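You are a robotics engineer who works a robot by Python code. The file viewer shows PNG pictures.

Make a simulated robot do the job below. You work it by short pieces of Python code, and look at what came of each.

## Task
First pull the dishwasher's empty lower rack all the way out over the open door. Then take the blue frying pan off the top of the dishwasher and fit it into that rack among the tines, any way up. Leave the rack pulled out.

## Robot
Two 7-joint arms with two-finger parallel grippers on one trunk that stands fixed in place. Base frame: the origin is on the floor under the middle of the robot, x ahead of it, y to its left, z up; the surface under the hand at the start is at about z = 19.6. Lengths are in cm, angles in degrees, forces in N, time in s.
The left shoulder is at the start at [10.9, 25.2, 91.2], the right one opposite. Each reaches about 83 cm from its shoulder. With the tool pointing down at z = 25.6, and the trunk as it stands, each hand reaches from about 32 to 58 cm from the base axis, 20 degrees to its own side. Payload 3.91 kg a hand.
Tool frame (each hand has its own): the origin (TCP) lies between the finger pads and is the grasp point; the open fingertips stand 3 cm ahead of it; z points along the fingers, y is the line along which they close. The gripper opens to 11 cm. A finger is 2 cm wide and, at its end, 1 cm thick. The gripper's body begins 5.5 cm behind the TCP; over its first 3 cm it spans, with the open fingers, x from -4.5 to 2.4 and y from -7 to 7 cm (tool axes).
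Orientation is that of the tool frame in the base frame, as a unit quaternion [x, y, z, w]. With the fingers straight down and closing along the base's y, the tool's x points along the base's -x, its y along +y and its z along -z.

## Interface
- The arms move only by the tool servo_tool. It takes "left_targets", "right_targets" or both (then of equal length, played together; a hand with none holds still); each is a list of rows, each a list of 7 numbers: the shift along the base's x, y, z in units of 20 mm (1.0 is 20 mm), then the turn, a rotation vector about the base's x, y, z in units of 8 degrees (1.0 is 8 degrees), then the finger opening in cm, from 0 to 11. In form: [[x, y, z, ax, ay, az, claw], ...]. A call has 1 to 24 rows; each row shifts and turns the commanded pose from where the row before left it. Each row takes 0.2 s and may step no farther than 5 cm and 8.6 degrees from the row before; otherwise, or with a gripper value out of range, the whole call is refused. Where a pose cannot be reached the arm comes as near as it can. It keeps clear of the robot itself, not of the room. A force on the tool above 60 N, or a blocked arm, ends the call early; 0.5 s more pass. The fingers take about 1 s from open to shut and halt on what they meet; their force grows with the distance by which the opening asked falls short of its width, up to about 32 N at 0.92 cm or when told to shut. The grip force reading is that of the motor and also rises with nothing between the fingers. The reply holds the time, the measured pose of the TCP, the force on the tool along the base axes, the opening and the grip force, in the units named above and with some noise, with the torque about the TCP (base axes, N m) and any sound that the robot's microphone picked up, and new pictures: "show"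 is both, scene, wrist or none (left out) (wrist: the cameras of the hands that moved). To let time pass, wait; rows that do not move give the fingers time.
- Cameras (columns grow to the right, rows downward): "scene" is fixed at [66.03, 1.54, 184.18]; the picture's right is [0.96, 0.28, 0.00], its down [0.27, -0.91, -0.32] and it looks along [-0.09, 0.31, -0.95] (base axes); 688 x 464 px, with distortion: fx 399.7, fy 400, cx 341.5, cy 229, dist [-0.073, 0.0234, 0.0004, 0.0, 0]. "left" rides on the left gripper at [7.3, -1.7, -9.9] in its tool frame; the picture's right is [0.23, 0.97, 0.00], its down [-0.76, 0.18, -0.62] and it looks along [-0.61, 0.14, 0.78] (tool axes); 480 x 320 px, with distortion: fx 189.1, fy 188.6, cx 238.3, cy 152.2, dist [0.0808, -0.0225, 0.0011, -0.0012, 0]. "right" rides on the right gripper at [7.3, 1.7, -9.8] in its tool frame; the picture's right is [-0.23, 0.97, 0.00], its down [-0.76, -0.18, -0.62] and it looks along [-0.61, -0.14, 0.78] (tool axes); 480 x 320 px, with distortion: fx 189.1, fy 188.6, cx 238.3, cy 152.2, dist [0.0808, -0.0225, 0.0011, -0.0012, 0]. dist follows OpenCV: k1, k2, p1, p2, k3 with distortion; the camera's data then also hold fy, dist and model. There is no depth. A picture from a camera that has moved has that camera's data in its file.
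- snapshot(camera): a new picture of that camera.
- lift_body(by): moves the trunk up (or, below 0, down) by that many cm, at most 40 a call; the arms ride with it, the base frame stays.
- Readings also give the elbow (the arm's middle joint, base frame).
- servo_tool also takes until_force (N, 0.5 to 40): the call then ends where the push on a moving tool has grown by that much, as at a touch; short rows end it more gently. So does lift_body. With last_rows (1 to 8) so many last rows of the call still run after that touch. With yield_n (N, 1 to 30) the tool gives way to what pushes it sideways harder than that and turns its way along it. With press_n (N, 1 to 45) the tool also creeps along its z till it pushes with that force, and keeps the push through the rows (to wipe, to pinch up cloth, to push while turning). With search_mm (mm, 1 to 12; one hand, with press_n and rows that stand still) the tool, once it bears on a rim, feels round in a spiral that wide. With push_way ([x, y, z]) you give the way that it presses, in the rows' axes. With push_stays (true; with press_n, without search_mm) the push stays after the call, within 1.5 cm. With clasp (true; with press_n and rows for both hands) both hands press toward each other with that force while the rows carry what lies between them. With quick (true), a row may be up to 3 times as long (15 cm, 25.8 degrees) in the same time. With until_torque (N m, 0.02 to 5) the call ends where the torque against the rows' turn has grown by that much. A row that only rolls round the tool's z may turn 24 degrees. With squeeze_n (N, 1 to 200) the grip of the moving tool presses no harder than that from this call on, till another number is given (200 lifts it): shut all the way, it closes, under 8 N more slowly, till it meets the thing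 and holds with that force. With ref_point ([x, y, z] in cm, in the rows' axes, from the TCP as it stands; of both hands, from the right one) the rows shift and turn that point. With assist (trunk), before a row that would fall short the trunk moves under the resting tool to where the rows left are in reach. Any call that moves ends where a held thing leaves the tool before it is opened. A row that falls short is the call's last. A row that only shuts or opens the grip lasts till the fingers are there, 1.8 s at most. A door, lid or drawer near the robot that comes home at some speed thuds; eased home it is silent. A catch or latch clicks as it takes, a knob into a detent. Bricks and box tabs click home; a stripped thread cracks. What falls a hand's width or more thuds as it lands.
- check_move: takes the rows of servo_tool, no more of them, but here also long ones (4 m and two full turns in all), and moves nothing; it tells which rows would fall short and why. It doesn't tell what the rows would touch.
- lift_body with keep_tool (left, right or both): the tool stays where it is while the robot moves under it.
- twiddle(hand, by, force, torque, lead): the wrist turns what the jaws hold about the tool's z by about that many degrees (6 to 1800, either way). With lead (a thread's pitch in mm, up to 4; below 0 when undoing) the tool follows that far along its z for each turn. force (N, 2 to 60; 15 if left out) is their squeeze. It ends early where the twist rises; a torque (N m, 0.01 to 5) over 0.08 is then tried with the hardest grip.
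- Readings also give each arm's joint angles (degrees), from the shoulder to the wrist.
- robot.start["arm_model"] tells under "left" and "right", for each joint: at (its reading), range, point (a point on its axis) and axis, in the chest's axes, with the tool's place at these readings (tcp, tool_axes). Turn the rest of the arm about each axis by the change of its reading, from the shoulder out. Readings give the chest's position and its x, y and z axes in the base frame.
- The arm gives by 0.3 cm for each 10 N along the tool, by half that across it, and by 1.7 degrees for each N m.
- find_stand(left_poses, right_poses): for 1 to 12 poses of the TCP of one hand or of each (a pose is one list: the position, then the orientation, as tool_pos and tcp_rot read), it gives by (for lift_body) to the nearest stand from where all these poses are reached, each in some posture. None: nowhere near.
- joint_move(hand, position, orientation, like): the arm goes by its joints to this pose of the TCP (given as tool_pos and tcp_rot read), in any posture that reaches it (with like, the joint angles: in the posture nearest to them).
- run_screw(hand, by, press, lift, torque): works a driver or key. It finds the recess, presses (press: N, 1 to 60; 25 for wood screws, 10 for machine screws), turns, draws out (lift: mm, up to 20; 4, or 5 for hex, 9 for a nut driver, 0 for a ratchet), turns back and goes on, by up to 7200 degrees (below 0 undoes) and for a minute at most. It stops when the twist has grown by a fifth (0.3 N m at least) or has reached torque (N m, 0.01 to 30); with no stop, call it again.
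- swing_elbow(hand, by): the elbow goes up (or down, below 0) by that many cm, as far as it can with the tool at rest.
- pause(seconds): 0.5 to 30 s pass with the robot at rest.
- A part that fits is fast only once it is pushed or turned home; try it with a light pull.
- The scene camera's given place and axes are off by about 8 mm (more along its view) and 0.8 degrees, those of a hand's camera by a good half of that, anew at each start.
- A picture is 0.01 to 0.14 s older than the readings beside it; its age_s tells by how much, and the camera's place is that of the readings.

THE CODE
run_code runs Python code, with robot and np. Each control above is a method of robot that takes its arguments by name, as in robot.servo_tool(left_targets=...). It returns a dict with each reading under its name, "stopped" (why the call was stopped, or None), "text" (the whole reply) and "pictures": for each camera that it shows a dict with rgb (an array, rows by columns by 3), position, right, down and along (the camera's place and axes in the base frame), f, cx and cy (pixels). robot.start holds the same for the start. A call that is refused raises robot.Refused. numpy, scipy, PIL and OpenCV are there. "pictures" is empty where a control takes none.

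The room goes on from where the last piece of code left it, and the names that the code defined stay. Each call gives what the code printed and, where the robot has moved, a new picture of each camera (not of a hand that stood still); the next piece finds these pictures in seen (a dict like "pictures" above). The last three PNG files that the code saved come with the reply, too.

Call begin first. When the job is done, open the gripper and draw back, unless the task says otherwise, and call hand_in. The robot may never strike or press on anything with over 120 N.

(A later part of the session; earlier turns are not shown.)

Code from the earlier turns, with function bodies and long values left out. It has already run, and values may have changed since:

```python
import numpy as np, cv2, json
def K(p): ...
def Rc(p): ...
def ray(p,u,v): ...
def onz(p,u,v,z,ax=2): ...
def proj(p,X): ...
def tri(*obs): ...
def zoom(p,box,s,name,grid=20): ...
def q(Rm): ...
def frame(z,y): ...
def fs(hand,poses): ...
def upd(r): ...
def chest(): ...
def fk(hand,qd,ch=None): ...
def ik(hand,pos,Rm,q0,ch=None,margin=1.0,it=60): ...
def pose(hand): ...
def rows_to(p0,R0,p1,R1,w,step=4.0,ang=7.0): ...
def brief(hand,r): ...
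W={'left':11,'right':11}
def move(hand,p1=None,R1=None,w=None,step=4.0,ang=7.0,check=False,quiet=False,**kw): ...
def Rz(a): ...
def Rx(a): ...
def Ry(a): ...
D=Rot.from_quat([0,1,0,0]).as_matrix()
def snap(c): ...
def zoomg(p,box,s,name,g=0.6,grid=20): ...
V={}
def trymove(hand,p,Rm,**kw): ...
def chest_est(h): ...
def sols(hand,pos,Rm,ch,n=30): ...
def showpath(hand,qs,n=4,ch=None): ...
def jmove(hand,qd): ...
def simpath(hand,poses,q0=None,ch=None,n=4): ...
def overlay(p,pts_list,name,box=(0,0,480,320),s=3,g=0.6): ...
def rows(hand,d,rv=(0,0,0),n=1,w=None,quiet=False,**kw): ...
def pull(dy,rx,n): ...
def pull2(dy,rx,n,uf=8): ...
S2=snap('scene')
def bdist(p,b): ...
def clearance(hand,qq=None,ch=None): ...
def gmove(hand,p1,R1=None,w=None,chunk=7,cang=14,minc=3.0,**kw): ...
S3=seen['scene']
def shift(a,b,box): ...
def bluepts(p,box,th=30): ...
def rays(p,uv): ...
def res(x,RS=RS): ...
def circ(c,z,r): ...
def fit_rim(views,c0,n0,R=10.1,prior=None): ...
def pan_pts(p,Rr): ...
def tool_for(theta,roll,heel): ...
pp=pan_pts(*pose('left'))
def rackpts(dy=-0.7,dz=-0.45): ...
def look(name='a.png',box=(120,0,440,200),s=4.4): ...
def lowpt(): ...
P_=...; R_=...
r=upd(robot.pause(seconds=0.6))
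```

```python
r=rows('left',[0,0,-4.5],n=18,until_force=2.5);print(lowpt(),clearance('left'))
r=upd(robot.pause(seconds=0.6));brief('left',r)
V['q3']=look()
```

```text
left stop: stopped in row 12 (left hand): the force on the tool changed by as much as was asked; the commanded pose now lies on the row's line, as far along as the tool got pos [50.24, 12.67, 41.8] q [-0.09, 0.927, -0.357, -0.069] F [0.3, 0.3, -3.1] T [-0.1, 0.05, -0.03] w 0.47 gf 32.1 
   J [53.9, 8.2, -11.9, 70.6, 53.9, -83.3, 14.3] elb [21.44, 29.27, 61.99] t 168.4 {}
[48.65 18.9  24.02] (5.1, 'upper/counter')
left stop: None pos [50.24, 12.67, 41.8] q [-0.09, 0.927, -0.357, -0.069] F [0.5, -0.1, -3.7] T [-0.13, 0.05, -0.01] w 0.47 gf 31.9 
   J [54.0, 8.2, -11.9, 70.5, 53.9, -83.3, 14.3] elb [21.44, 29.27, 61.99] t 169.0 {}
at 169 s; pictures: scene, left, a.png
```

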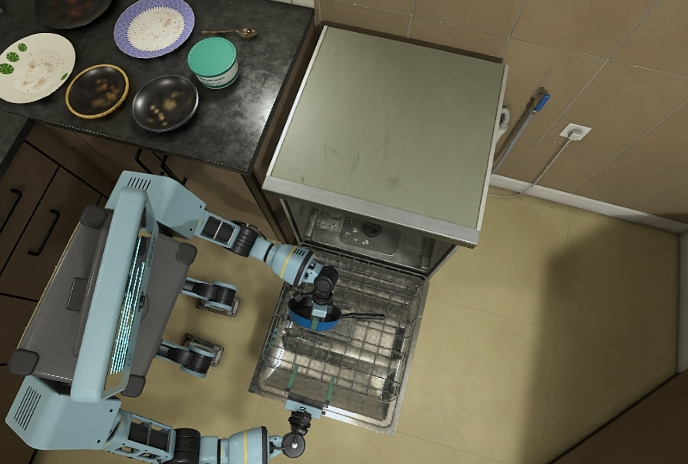

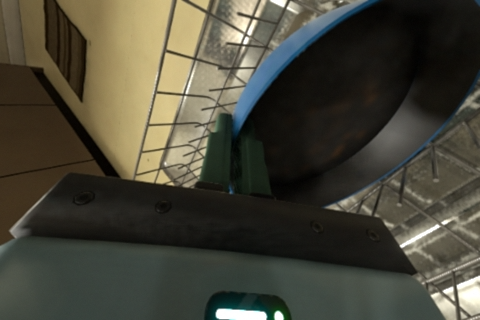

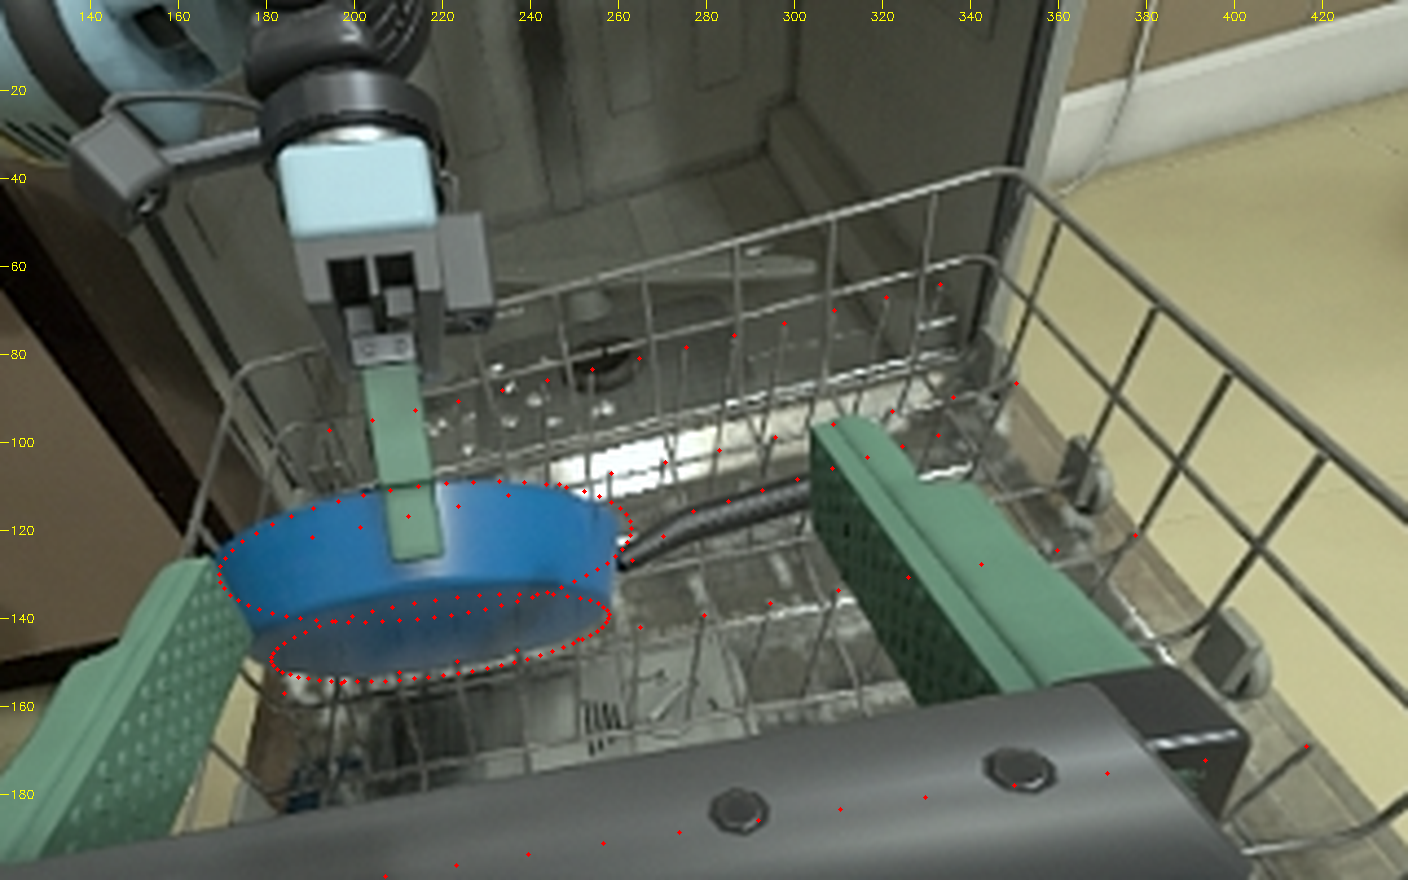

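```python
def theta():
    n=pan_pts(*pose('left'))['n'];return round(np.degrees(np.arctan2(n[1],n[2])),1)
for i in range(7):
    p,Rr=pose('left');ref=lowpt()-p
    r=rows('left',[0,0,0],[2,0,0],n=4,quiet=True,until_force=2.5,ref_point=ref.tolist())
    r2=upd(robot.pause(seconds=0.5))
    print(i,theta(),lowpt(),r2['left_contact_force'],r2['left_ft_torque'])
    if r['stopped'] or r2['left_contact_force'][1]>2.0:break
V['q4']=look()
```

```text
0 58.1 [48.63 18.73 24.12] [-1.0, 0.1, -4.8] [-0.18, 0.1, -0.01]
1 55.9 [48.61 18.73 24.17] [-0.4, -0.7, -4.6] [-0.22, 0.09, 0.04]
2 53.8 [48.69 18.91 24.14] [-1.0, 0.4, -5.3] [-0.22, 0.11, -0.02]
3 51.9 [48.62 18.85 23.98] [0.0, 0.2, -4.9] [-0.21, 0.07, -0.03]
left stop: stopped in row 4 (left hand): the force on the tool changed by as much as was asked; the commanded pose now lies on the row's line, as far along as the tool got pos [50.25, 9.95, 40.74] q [-0.097, 0.952, -0.284, -0.062] F [0.1, 0.8, -3.3] T [-0.18, 0.09, 0.01] w 0.47 gf 31.9 
   J [54.7, 5.8, -17.5, 71.9, 43.8, -81.4, 22.2] elb [21.93, 27.67, 62.13] t 177.2 {}
4 50.7 [48.57 18.99 24.2 ] [0.8, 0.0, -4.3] [-0.22, 0.08, 0.03]
at 178 s; pictures: scene, left, a.png
```

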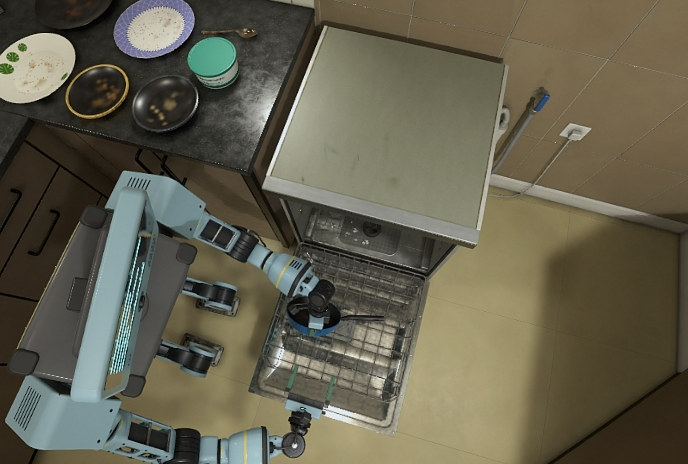

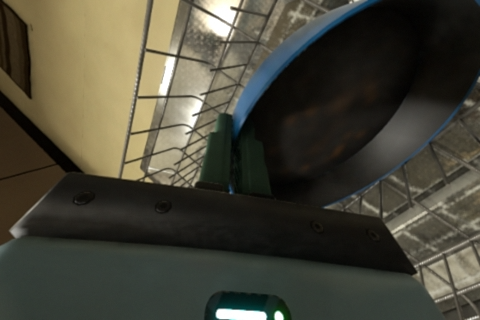

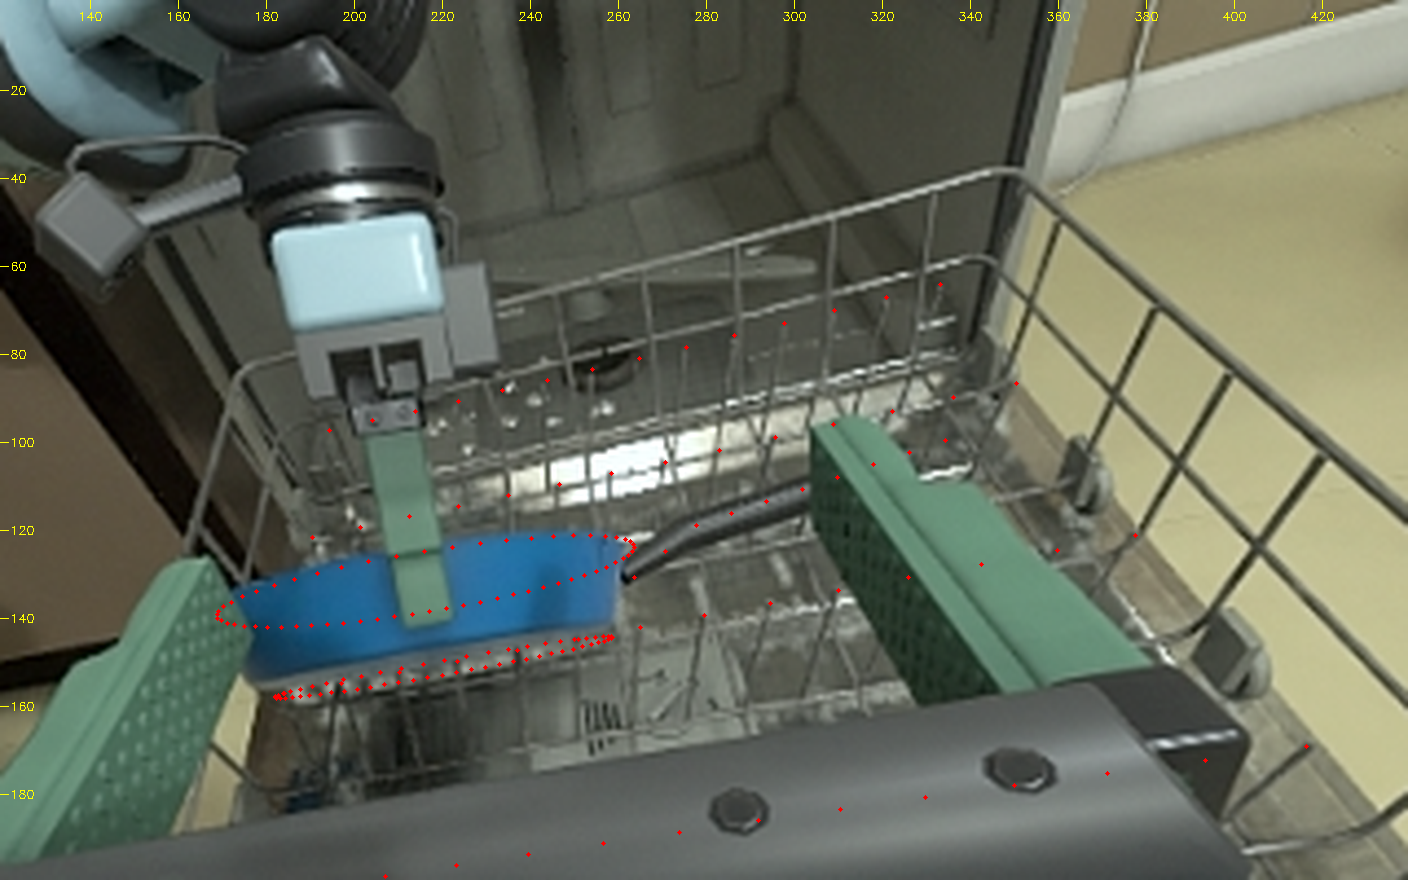

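```python
pp=pan_pts(*pose('left'));p,Rr=pose('left')
r=rows('left',[0,0,0],pp['n']*5,n=10,until_force=2.5,ref_point=(pp['c']-p).tolist())
pp=pan_pts(*pose('left'));print(theta(),lowpt(),pp['handle'][-1].round(1))
r=rows('left',[0,0.25,-0.5],n=5,until_force=3)
r=upd(robot.pause(seconds=0.5));brief('left',r);print(theta(),lowpt())
```

```text
left stop: None pos [50.92, 10.01, 40.62] q [-0.126, 0.948, -0.281, -0.084] F [0.4, -0.9, -3.5] T [-0.31, -0.03, -0.35] w 0.47 gf 32.2 
   J [57.0, 5.0, -16.7, 68.2, 43.9, -82.5, 24.6] elb [23.1, 27.55, 62.46] t 180.0 {}
50.5 [47.91 18.86 24.18] [73.7 21.5 30.6]
left stop: stopped in row 4 (left hand): the force on the tool changed by as much as was asked; the commanded pose now lies on the row's line, as far along as the tool got pos [51.1, 10.35, 40.39] q [-0.131, 0.947, -0.28, -0.083] F [0.3, 0.3, -4.5] T [-0.19, -0.11, -0.26] w 0.48 gf 32.7 
   J [57.2, 5.1, -16.5, 67.6, 43.9, -82.1, 24.5] elb [23.07, 27.46, 62.77] t 181.3 {}
left stop: None pos [51.03, 10.44, 40.65] q [-0.132, 0.947, -0.279, -0.087] F [-0.4, 0.2, -1.5] T [-0.14, -0.16, -0.25] w 0.47 gf 32.1 
   J [57.4, 5.0, -16.5, 67.3, 43.9, -82.5, 24.7] elb [23.25, 27.42, 62.78] t 181.8 {}
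50.3 [47.77 19.32 24.27]
at 182 s; pictures: scene, left
```

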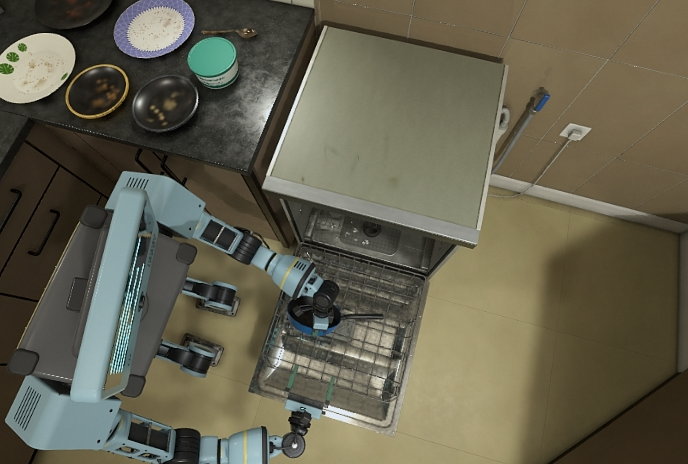

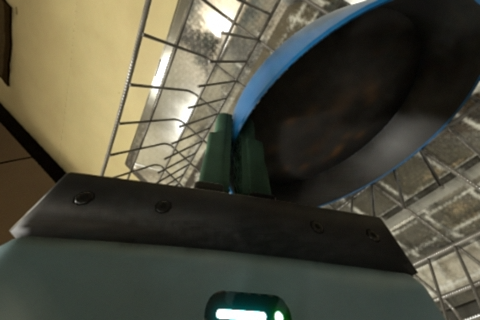

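```python
r=upd(robot.servo_tool(left_targets=[[0,0,0,0,0,0,w_] for w_ in (0.5,0.8,0.8,1.1,1.1,1.5,2,2.5,3,3)]));W['left']=3
brief('left',r);print([l for l in r['text'].split('\n') if 'sound' in l or 'hear' in l or 'micro' in l])
r=upd(robot.pause(seconds=1));brief('left',r)
V['q5']=look()
```

```text
left stop: None pos [51.23, 10.31, 40.6] q [-0.133, 0.948, -0.278, -0.085] F [0.7, 0.1, -0.1] T [0.0, -0.03, 0.01] w 2.96 gf 0.0 
   J [57.4, 5.0, -16.6, 67.4, 43.7, -82.3, 25.0] elb [23.23, 27.36, 62.53] t 183.9 {}
[]
left stop: None pos [51.23, 10.31, 40.6] q [-0.133, 0.948, -0.278, -0.085] F [0.4, 0.2, 0.1] T [-0.02, 0.01, -0.04] w 2.96 gf 0.1 
   J [57.4, 5.0, -16.6, 67.4, 43.7, -82.3, 25.0] elb [23.23, 27.36, 62.53] t 184.9 {}
at 185 s; pictures: scene, left, a.png
```

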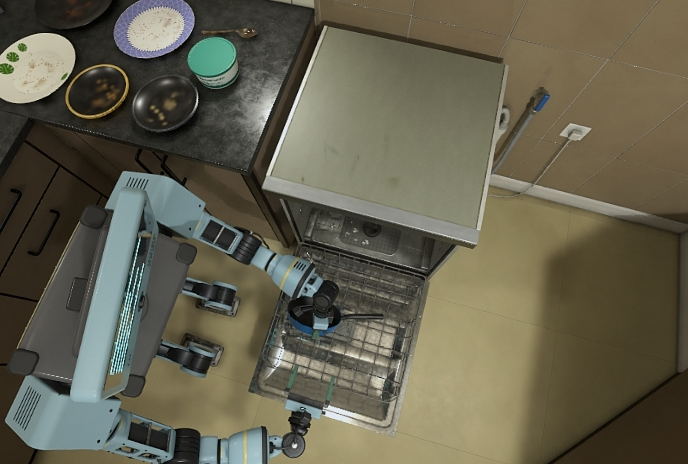

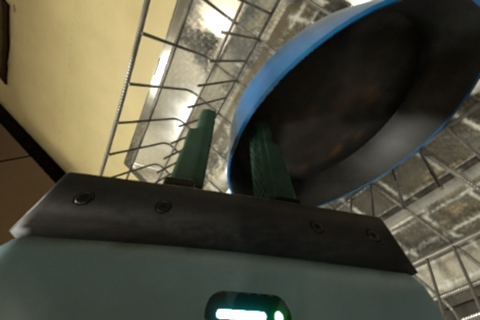

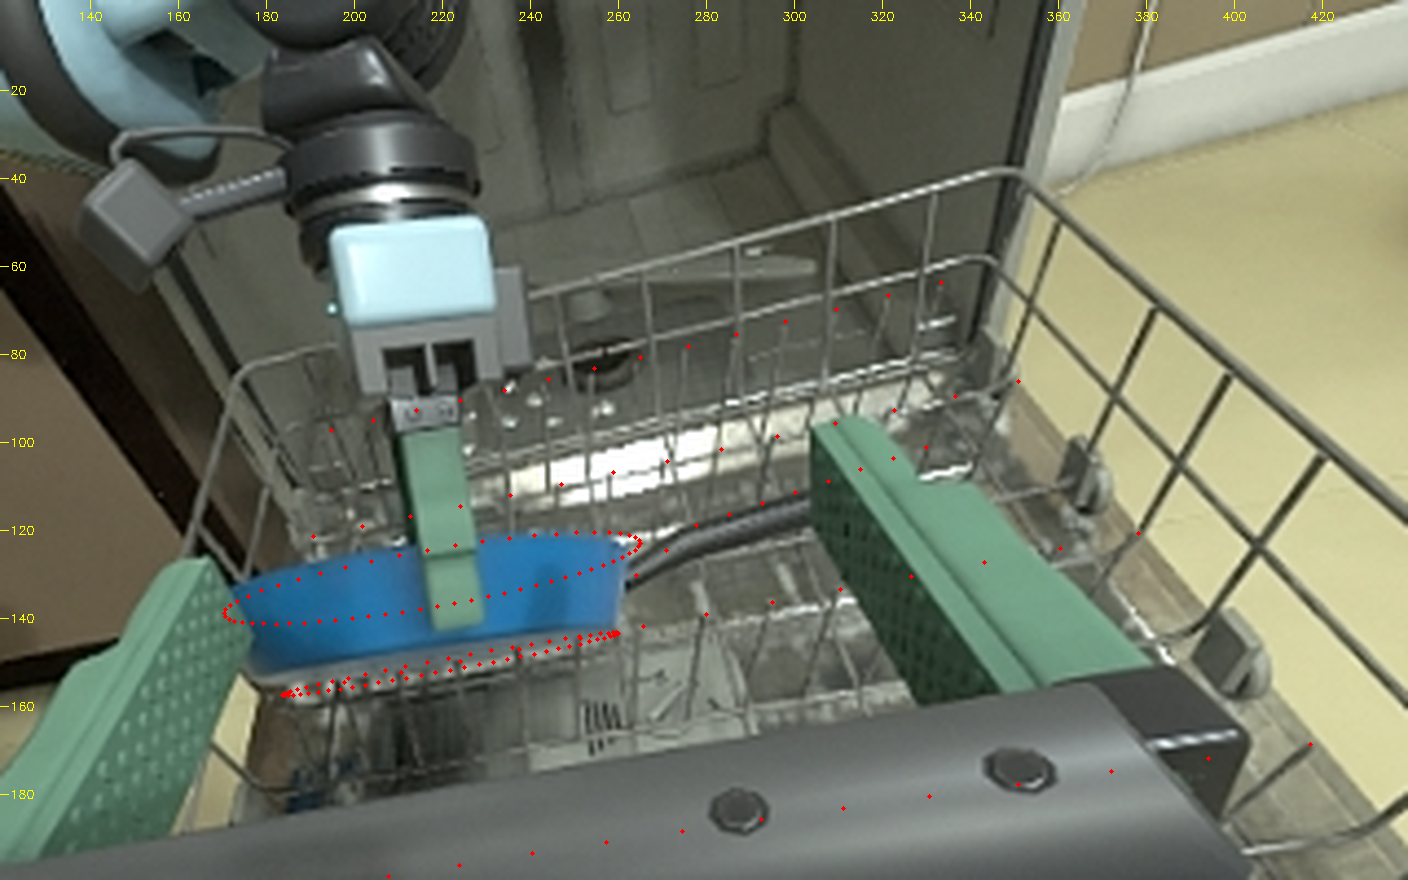

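```python
p,Rr=pose('left');PANREST=pan_pts(p,Rr)
r=move('left',p-Rr[:,2]*7,step=1,until_force=3)
if not r['stopped']:
    gmove('left',[53,13,52],Rx(-15)@Ry(-5)@D,w=6,chunk=4,minc=3)
V['f1']=snap('left');zoomg(V['f1'],(100,0,460,200),3.9,'a.png',g=0.75)
trymove('right',[52,-6,44],Rx(82)@Rz(-90)@D)
V['f2']=snap('right');zoomg(V['f2'],(120,0,440,200),4.4,'b.png',g=0.85)
```

```text
left stop: None pos [51.63, 14.2, 46.26] q [-0.133, 0.948, -0.277, -0.085] F [-0.8, 0.6, -0.3] T [0.01, -0.01, -0.02] w 2.96 gf 0.0 
   J [56.8, 9.5, -13.7, 78.9, 46.7, -92.0, 29.3] elb [23.09, 30.1, 63.21] t 188.2 {}
left stop: None pos [53.17, 12.76, 52.05] q [-0.007, 0.991, -0.131, 0.041] F [0.4, -0.4, 0.3] T [0.0, 0.01, 0.02] w 5.96 gf 0.1 
   J [59.9, 12.2, -26.1, 94.8, 31.4, -96.0, 31.0] elb [24.83, 31.03, 64.06] t 189.9 {}
   clear (3.5, 'upper/counter')
every row is in reach
right stop: None pos [51.98, -6.07, 44.07] q [0.533, 0.534, 0.466, -0.463] F [0.6, -0.1, 0.6] T [0.02, 0.03, -0.01] w 11.0 gf 0.0 
   J [66.3, 10.1, -34.1, 37.7, -63.3, 74.5, -120.5] elb [27.68, -29.61, 64.76] t 190.9 {}
at 191 s; pictures: scene, right, left, a.png, b.png
```

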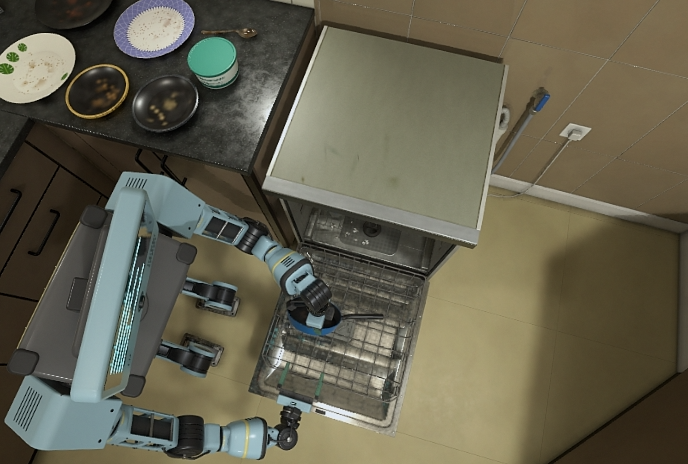

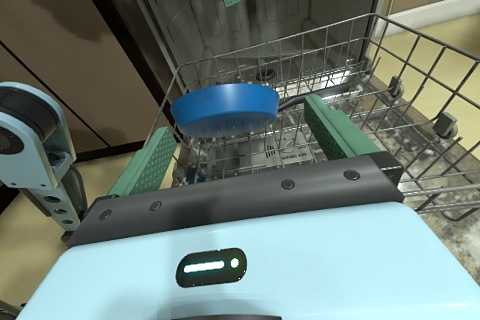

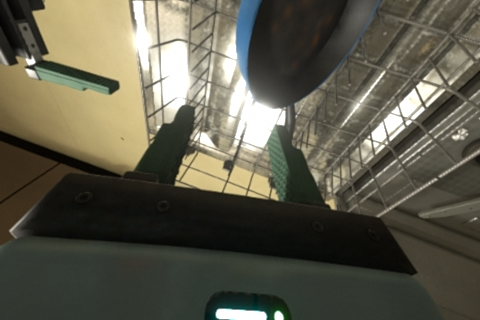

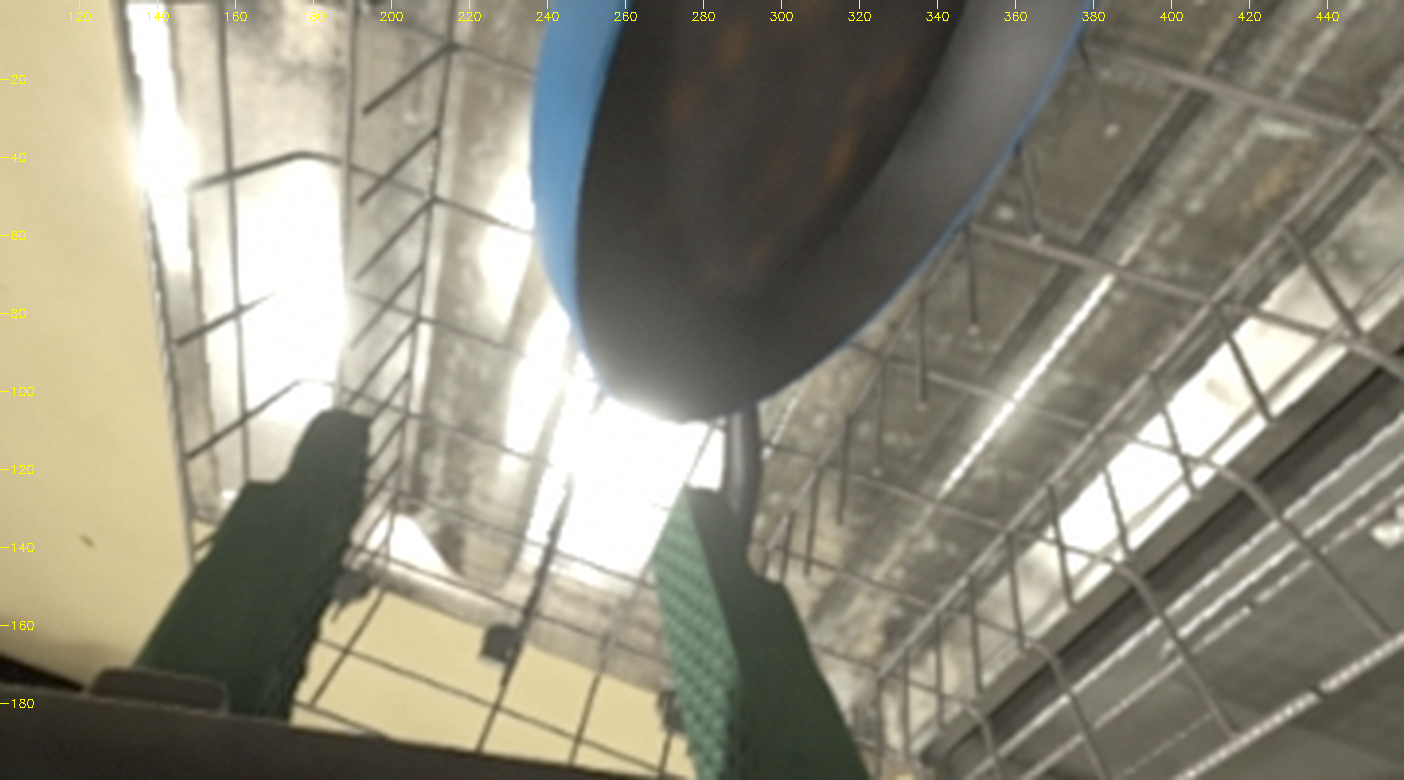

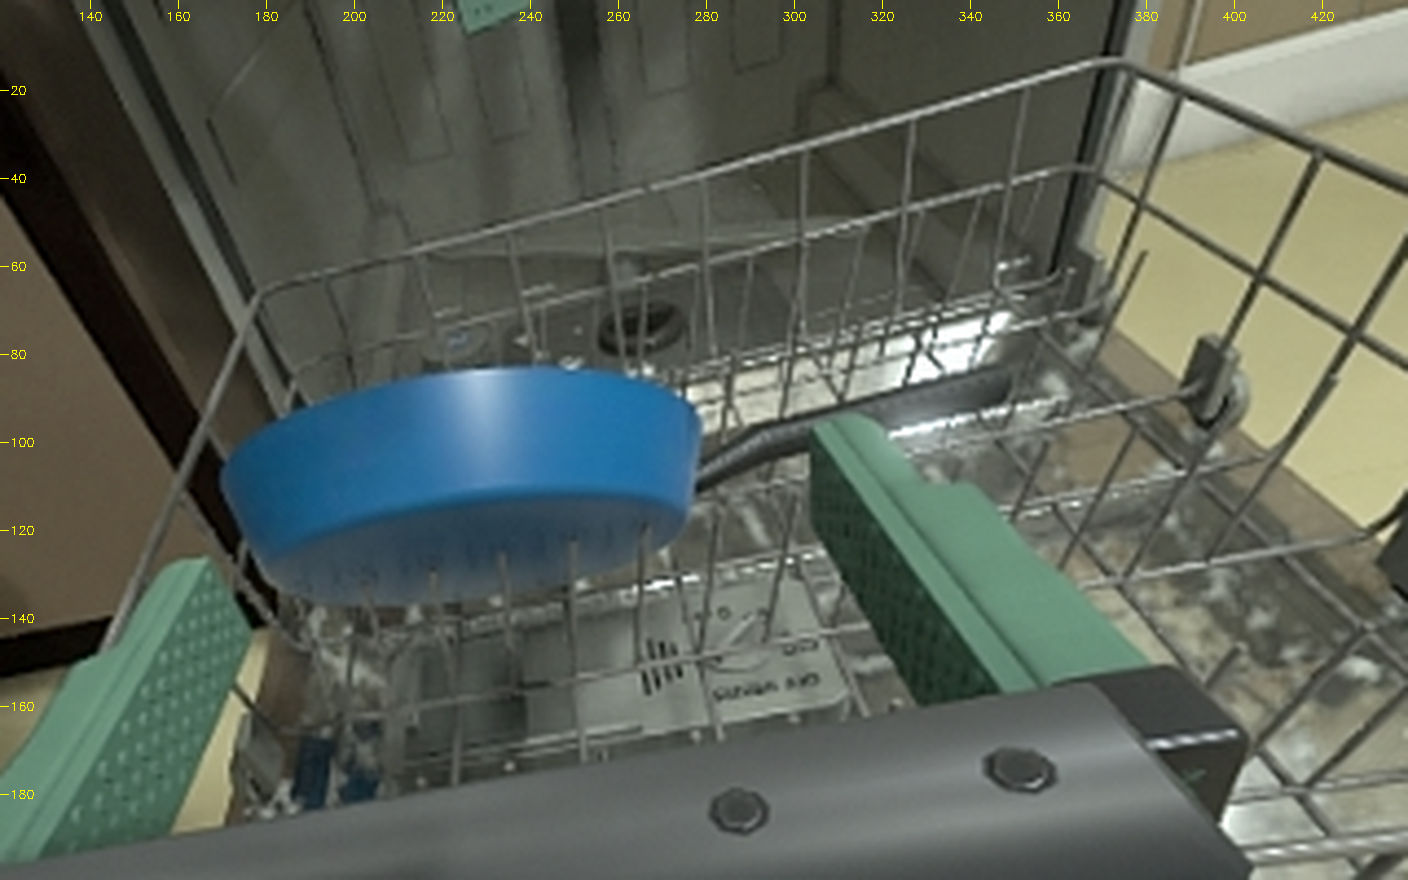

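```python
Sa=snap('scene')
r=upd(robot.swing_elbow(hand='left',by=-2));brief('left',r)
gmove('left',[58,10,62],Ry(-35)@D,w=11,chunk=4,minc=3)
trymove('right',[54,-12,52],Rx(76)@Rz(-90)@D)
if clearance('left')[0]>5:
    r=upd(robot.lift_body(by=10));brief('left',r);print(clearance('left'))
    gmove('left',[56,-2,84],Rz(-25)@Ry(-55)@D,chunk=5,minc=3)
Sb=snap('scene');Ra=snap('right')
r=upd(robot.pause(seconds=10));print(r['text'][-300:])
Sc=snap('scene');Rb=snap('right')
print('pan drift',shift(Ra,Rb,(170,60,340,170)))
print('rack vs stop',shift(S2,Sc,(385,275,432,330)),shift(S2,Sc,(360,360,400,405)))
for n,b in dict(tub=(185,35,245,92),plate=(0,25,64,105),bowl=(66,64,110,100),purple=(115,0,190,50)).items(): print(n,shift(S3,Sc,b))
zoomg(Sc,(230,200,450,450),5,'a.png',g=0.8);zoomg(Rb,(120,0,440,200),4.4,'b.png',g=0.85)
```

```text
left stop: None pos [53.16, 12.79, 52.03] q [-0.008, 0.99, -0.133, 0.041] F [-0.5, 0.1, -0.6] T [-0.05, 0.0, 0.0] w 5.96 gf 0.1 
   J [58.0, 7.8, -20.8, 94.6, 26.6, -98.5, 26.4] elb [23.65, 28.66, 63.1] t 191.6 {}
left stop: None pos [58.04, 10.02, 62.09] q [-0.002, 0.955, -0.001, 0.297] F [-0.6, 0.1, 0.1] T [-0.02, -0.01, -0.02] w 10.96 gf 0.1 
   J [62.8, 6.9, -34.0, 107.1, -0.6, -93.9, 34.8] elb [25.63, 27.47, 64.16] t 194.3 {}
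   clear (6.9, 'upper/counter')
every row is in reach
right stop: None pos [54.01, -12.12, 52.17] q [0.558, 0.556, 0.436, -0.434] F [-0.1, 0.4, 0.9] T [0.01, -0.01, 0.04] w 11.0 gf 0.1 
   J [64.0, 24.9, -34.8, 65.0, -65.6, 70.0, -99.6] elb [25.42, -37.28, 66.43] t 195.3 {}
left stop: None pos [57.93, 10.02, 71.91] q [-0.002, 0.954, 0.001, 0.301] F [0.2, 0.1, -0.7] T [-0.01, -0.02, -0.02] w 10.96 gf 0.0 
   J [54.7, -3.2, -23.8, 102.8, -8.6, -90.9, 22.5] elb [22.56, 22.34, 73.48] t 197.0 {}
(11.1, 'upper/counter')
left stop: None pos [56.13, -1.99, 84.13] q [0.19, 0.866, -0.098, 0.452] F [0.2, 0.4, 0.5] T [0.04, -0.02, -0.01] w 10.96 gf 0.2 
   J [59.0, -6.7, -33.6, 112.6, -2.2, -82.9, 12.0] elb [24.54, 19.93, 74.7] t 200.6 {}
   clear (12.2, 'upper/counter')
ght_width: 11.0
right_finger_force: 0.1
right_joint angles: [63.6, 23.2, -37.8, 57.6, -62.9, 71.1, -102.3]
right_elbow: [25.86, -36.31, 77.4]
trunk travel left (down, up): [-29.4, 22.0]
chest position: [6.41, -0.01, 104.51]
chest axes: [[0.8299, 0.0, -0.5579], [0.0, 1.0, 0.0], [0.5579, 0.0, 0.8299]]
pan drift (array([-0.01,  0.  ], dtype=float32), 0.999)
rack vs stop (array([-0.04,  0.04], dtype=float32), 0.998) (array([ 0.08, -0.01], dtype=float32), 0.996)
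tub (array([0.01, 0.01], dtype=float32), 1.0)
plate (array([ 0.09, -0.02], dtype=float32), 0.957)
bowl (array([ 0.08, -0.04], dtype=float32), 0.999)
purple (array([-0.01,  0.01], dtype=float32), 1.0)
at 211 s; pictures: scene, right, left, a.png, b.png
```

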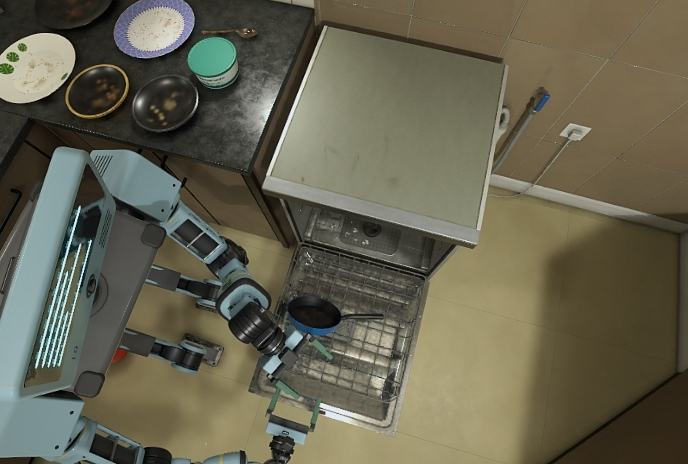

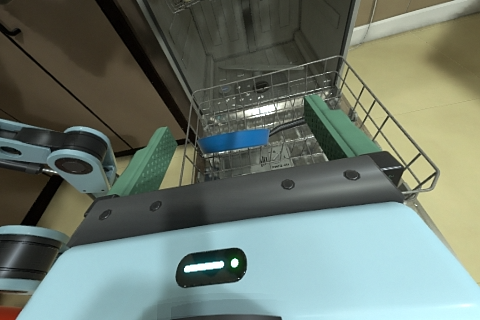

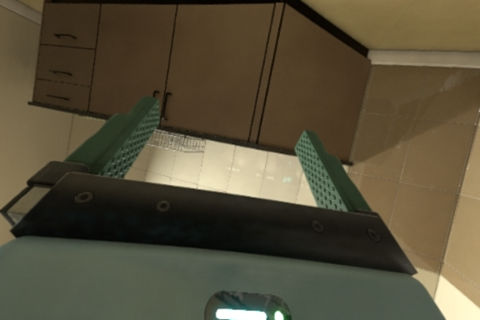

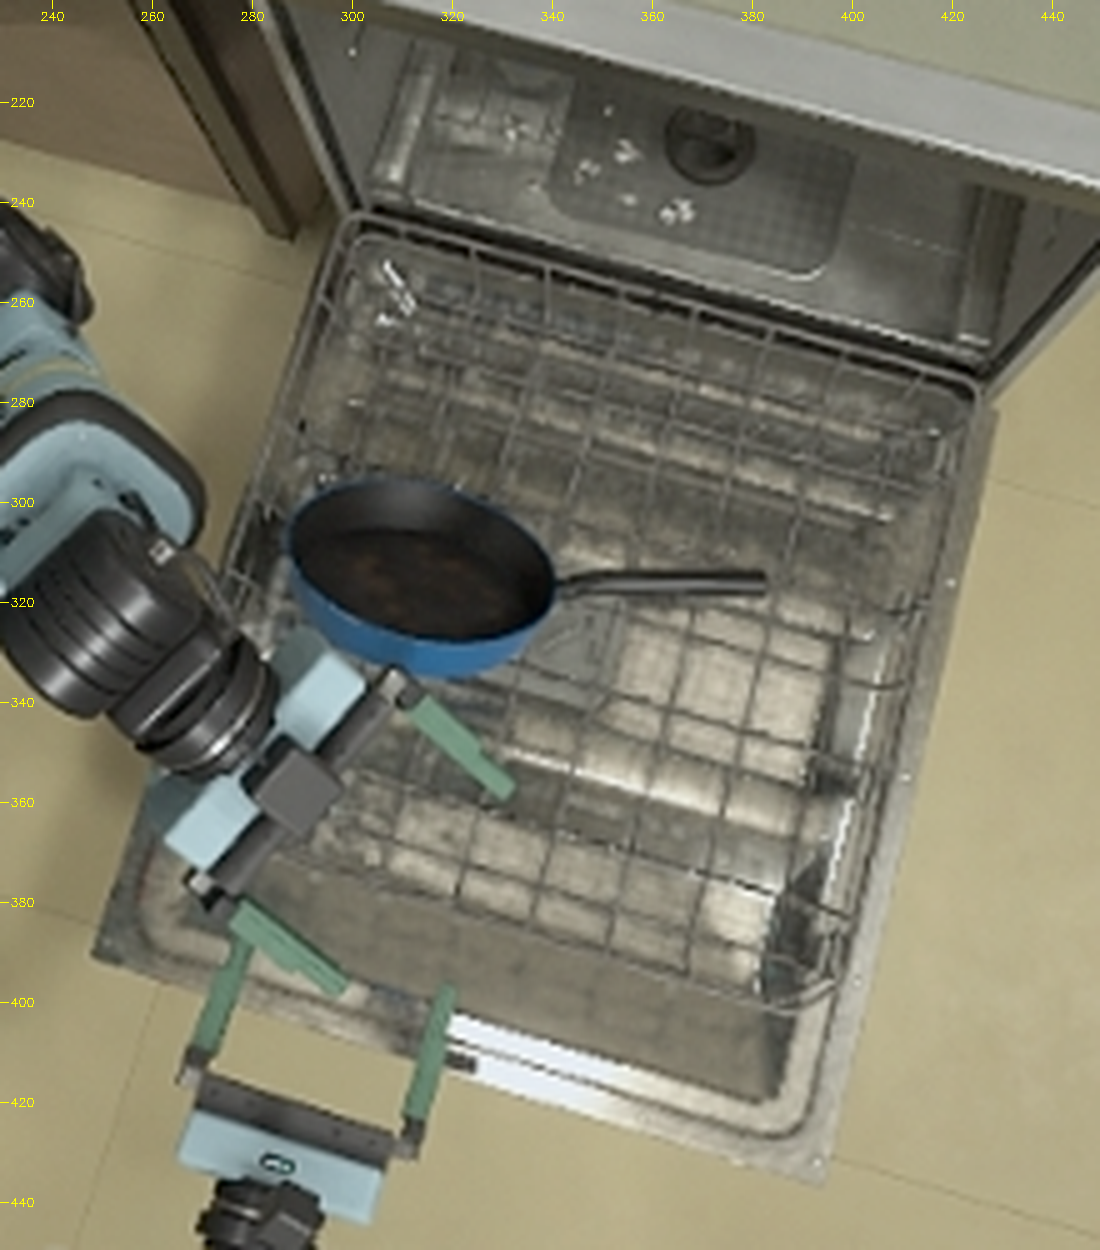

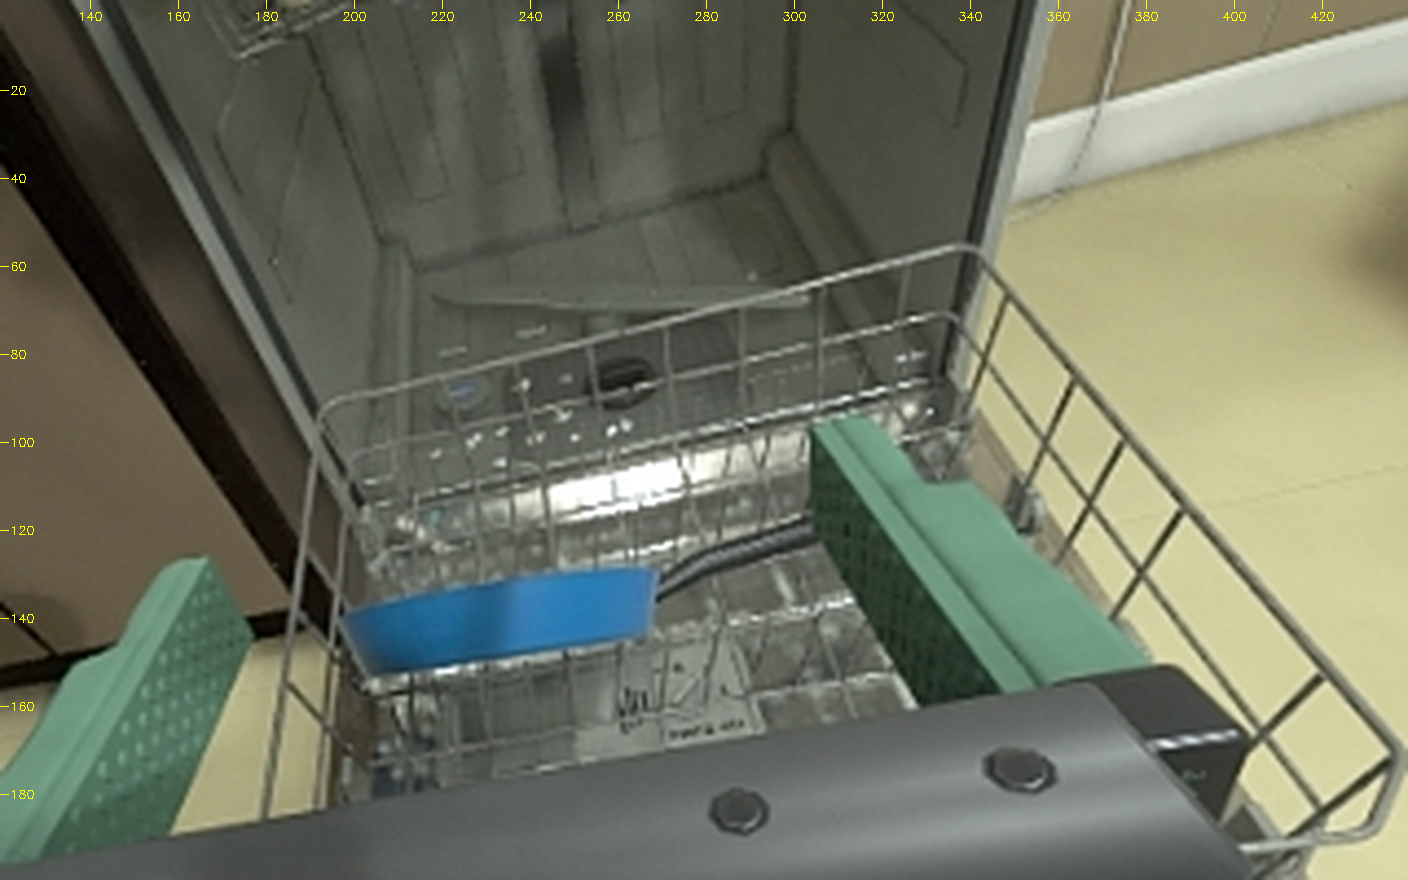

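Request:
hand_in()

```text
Handed in.
```

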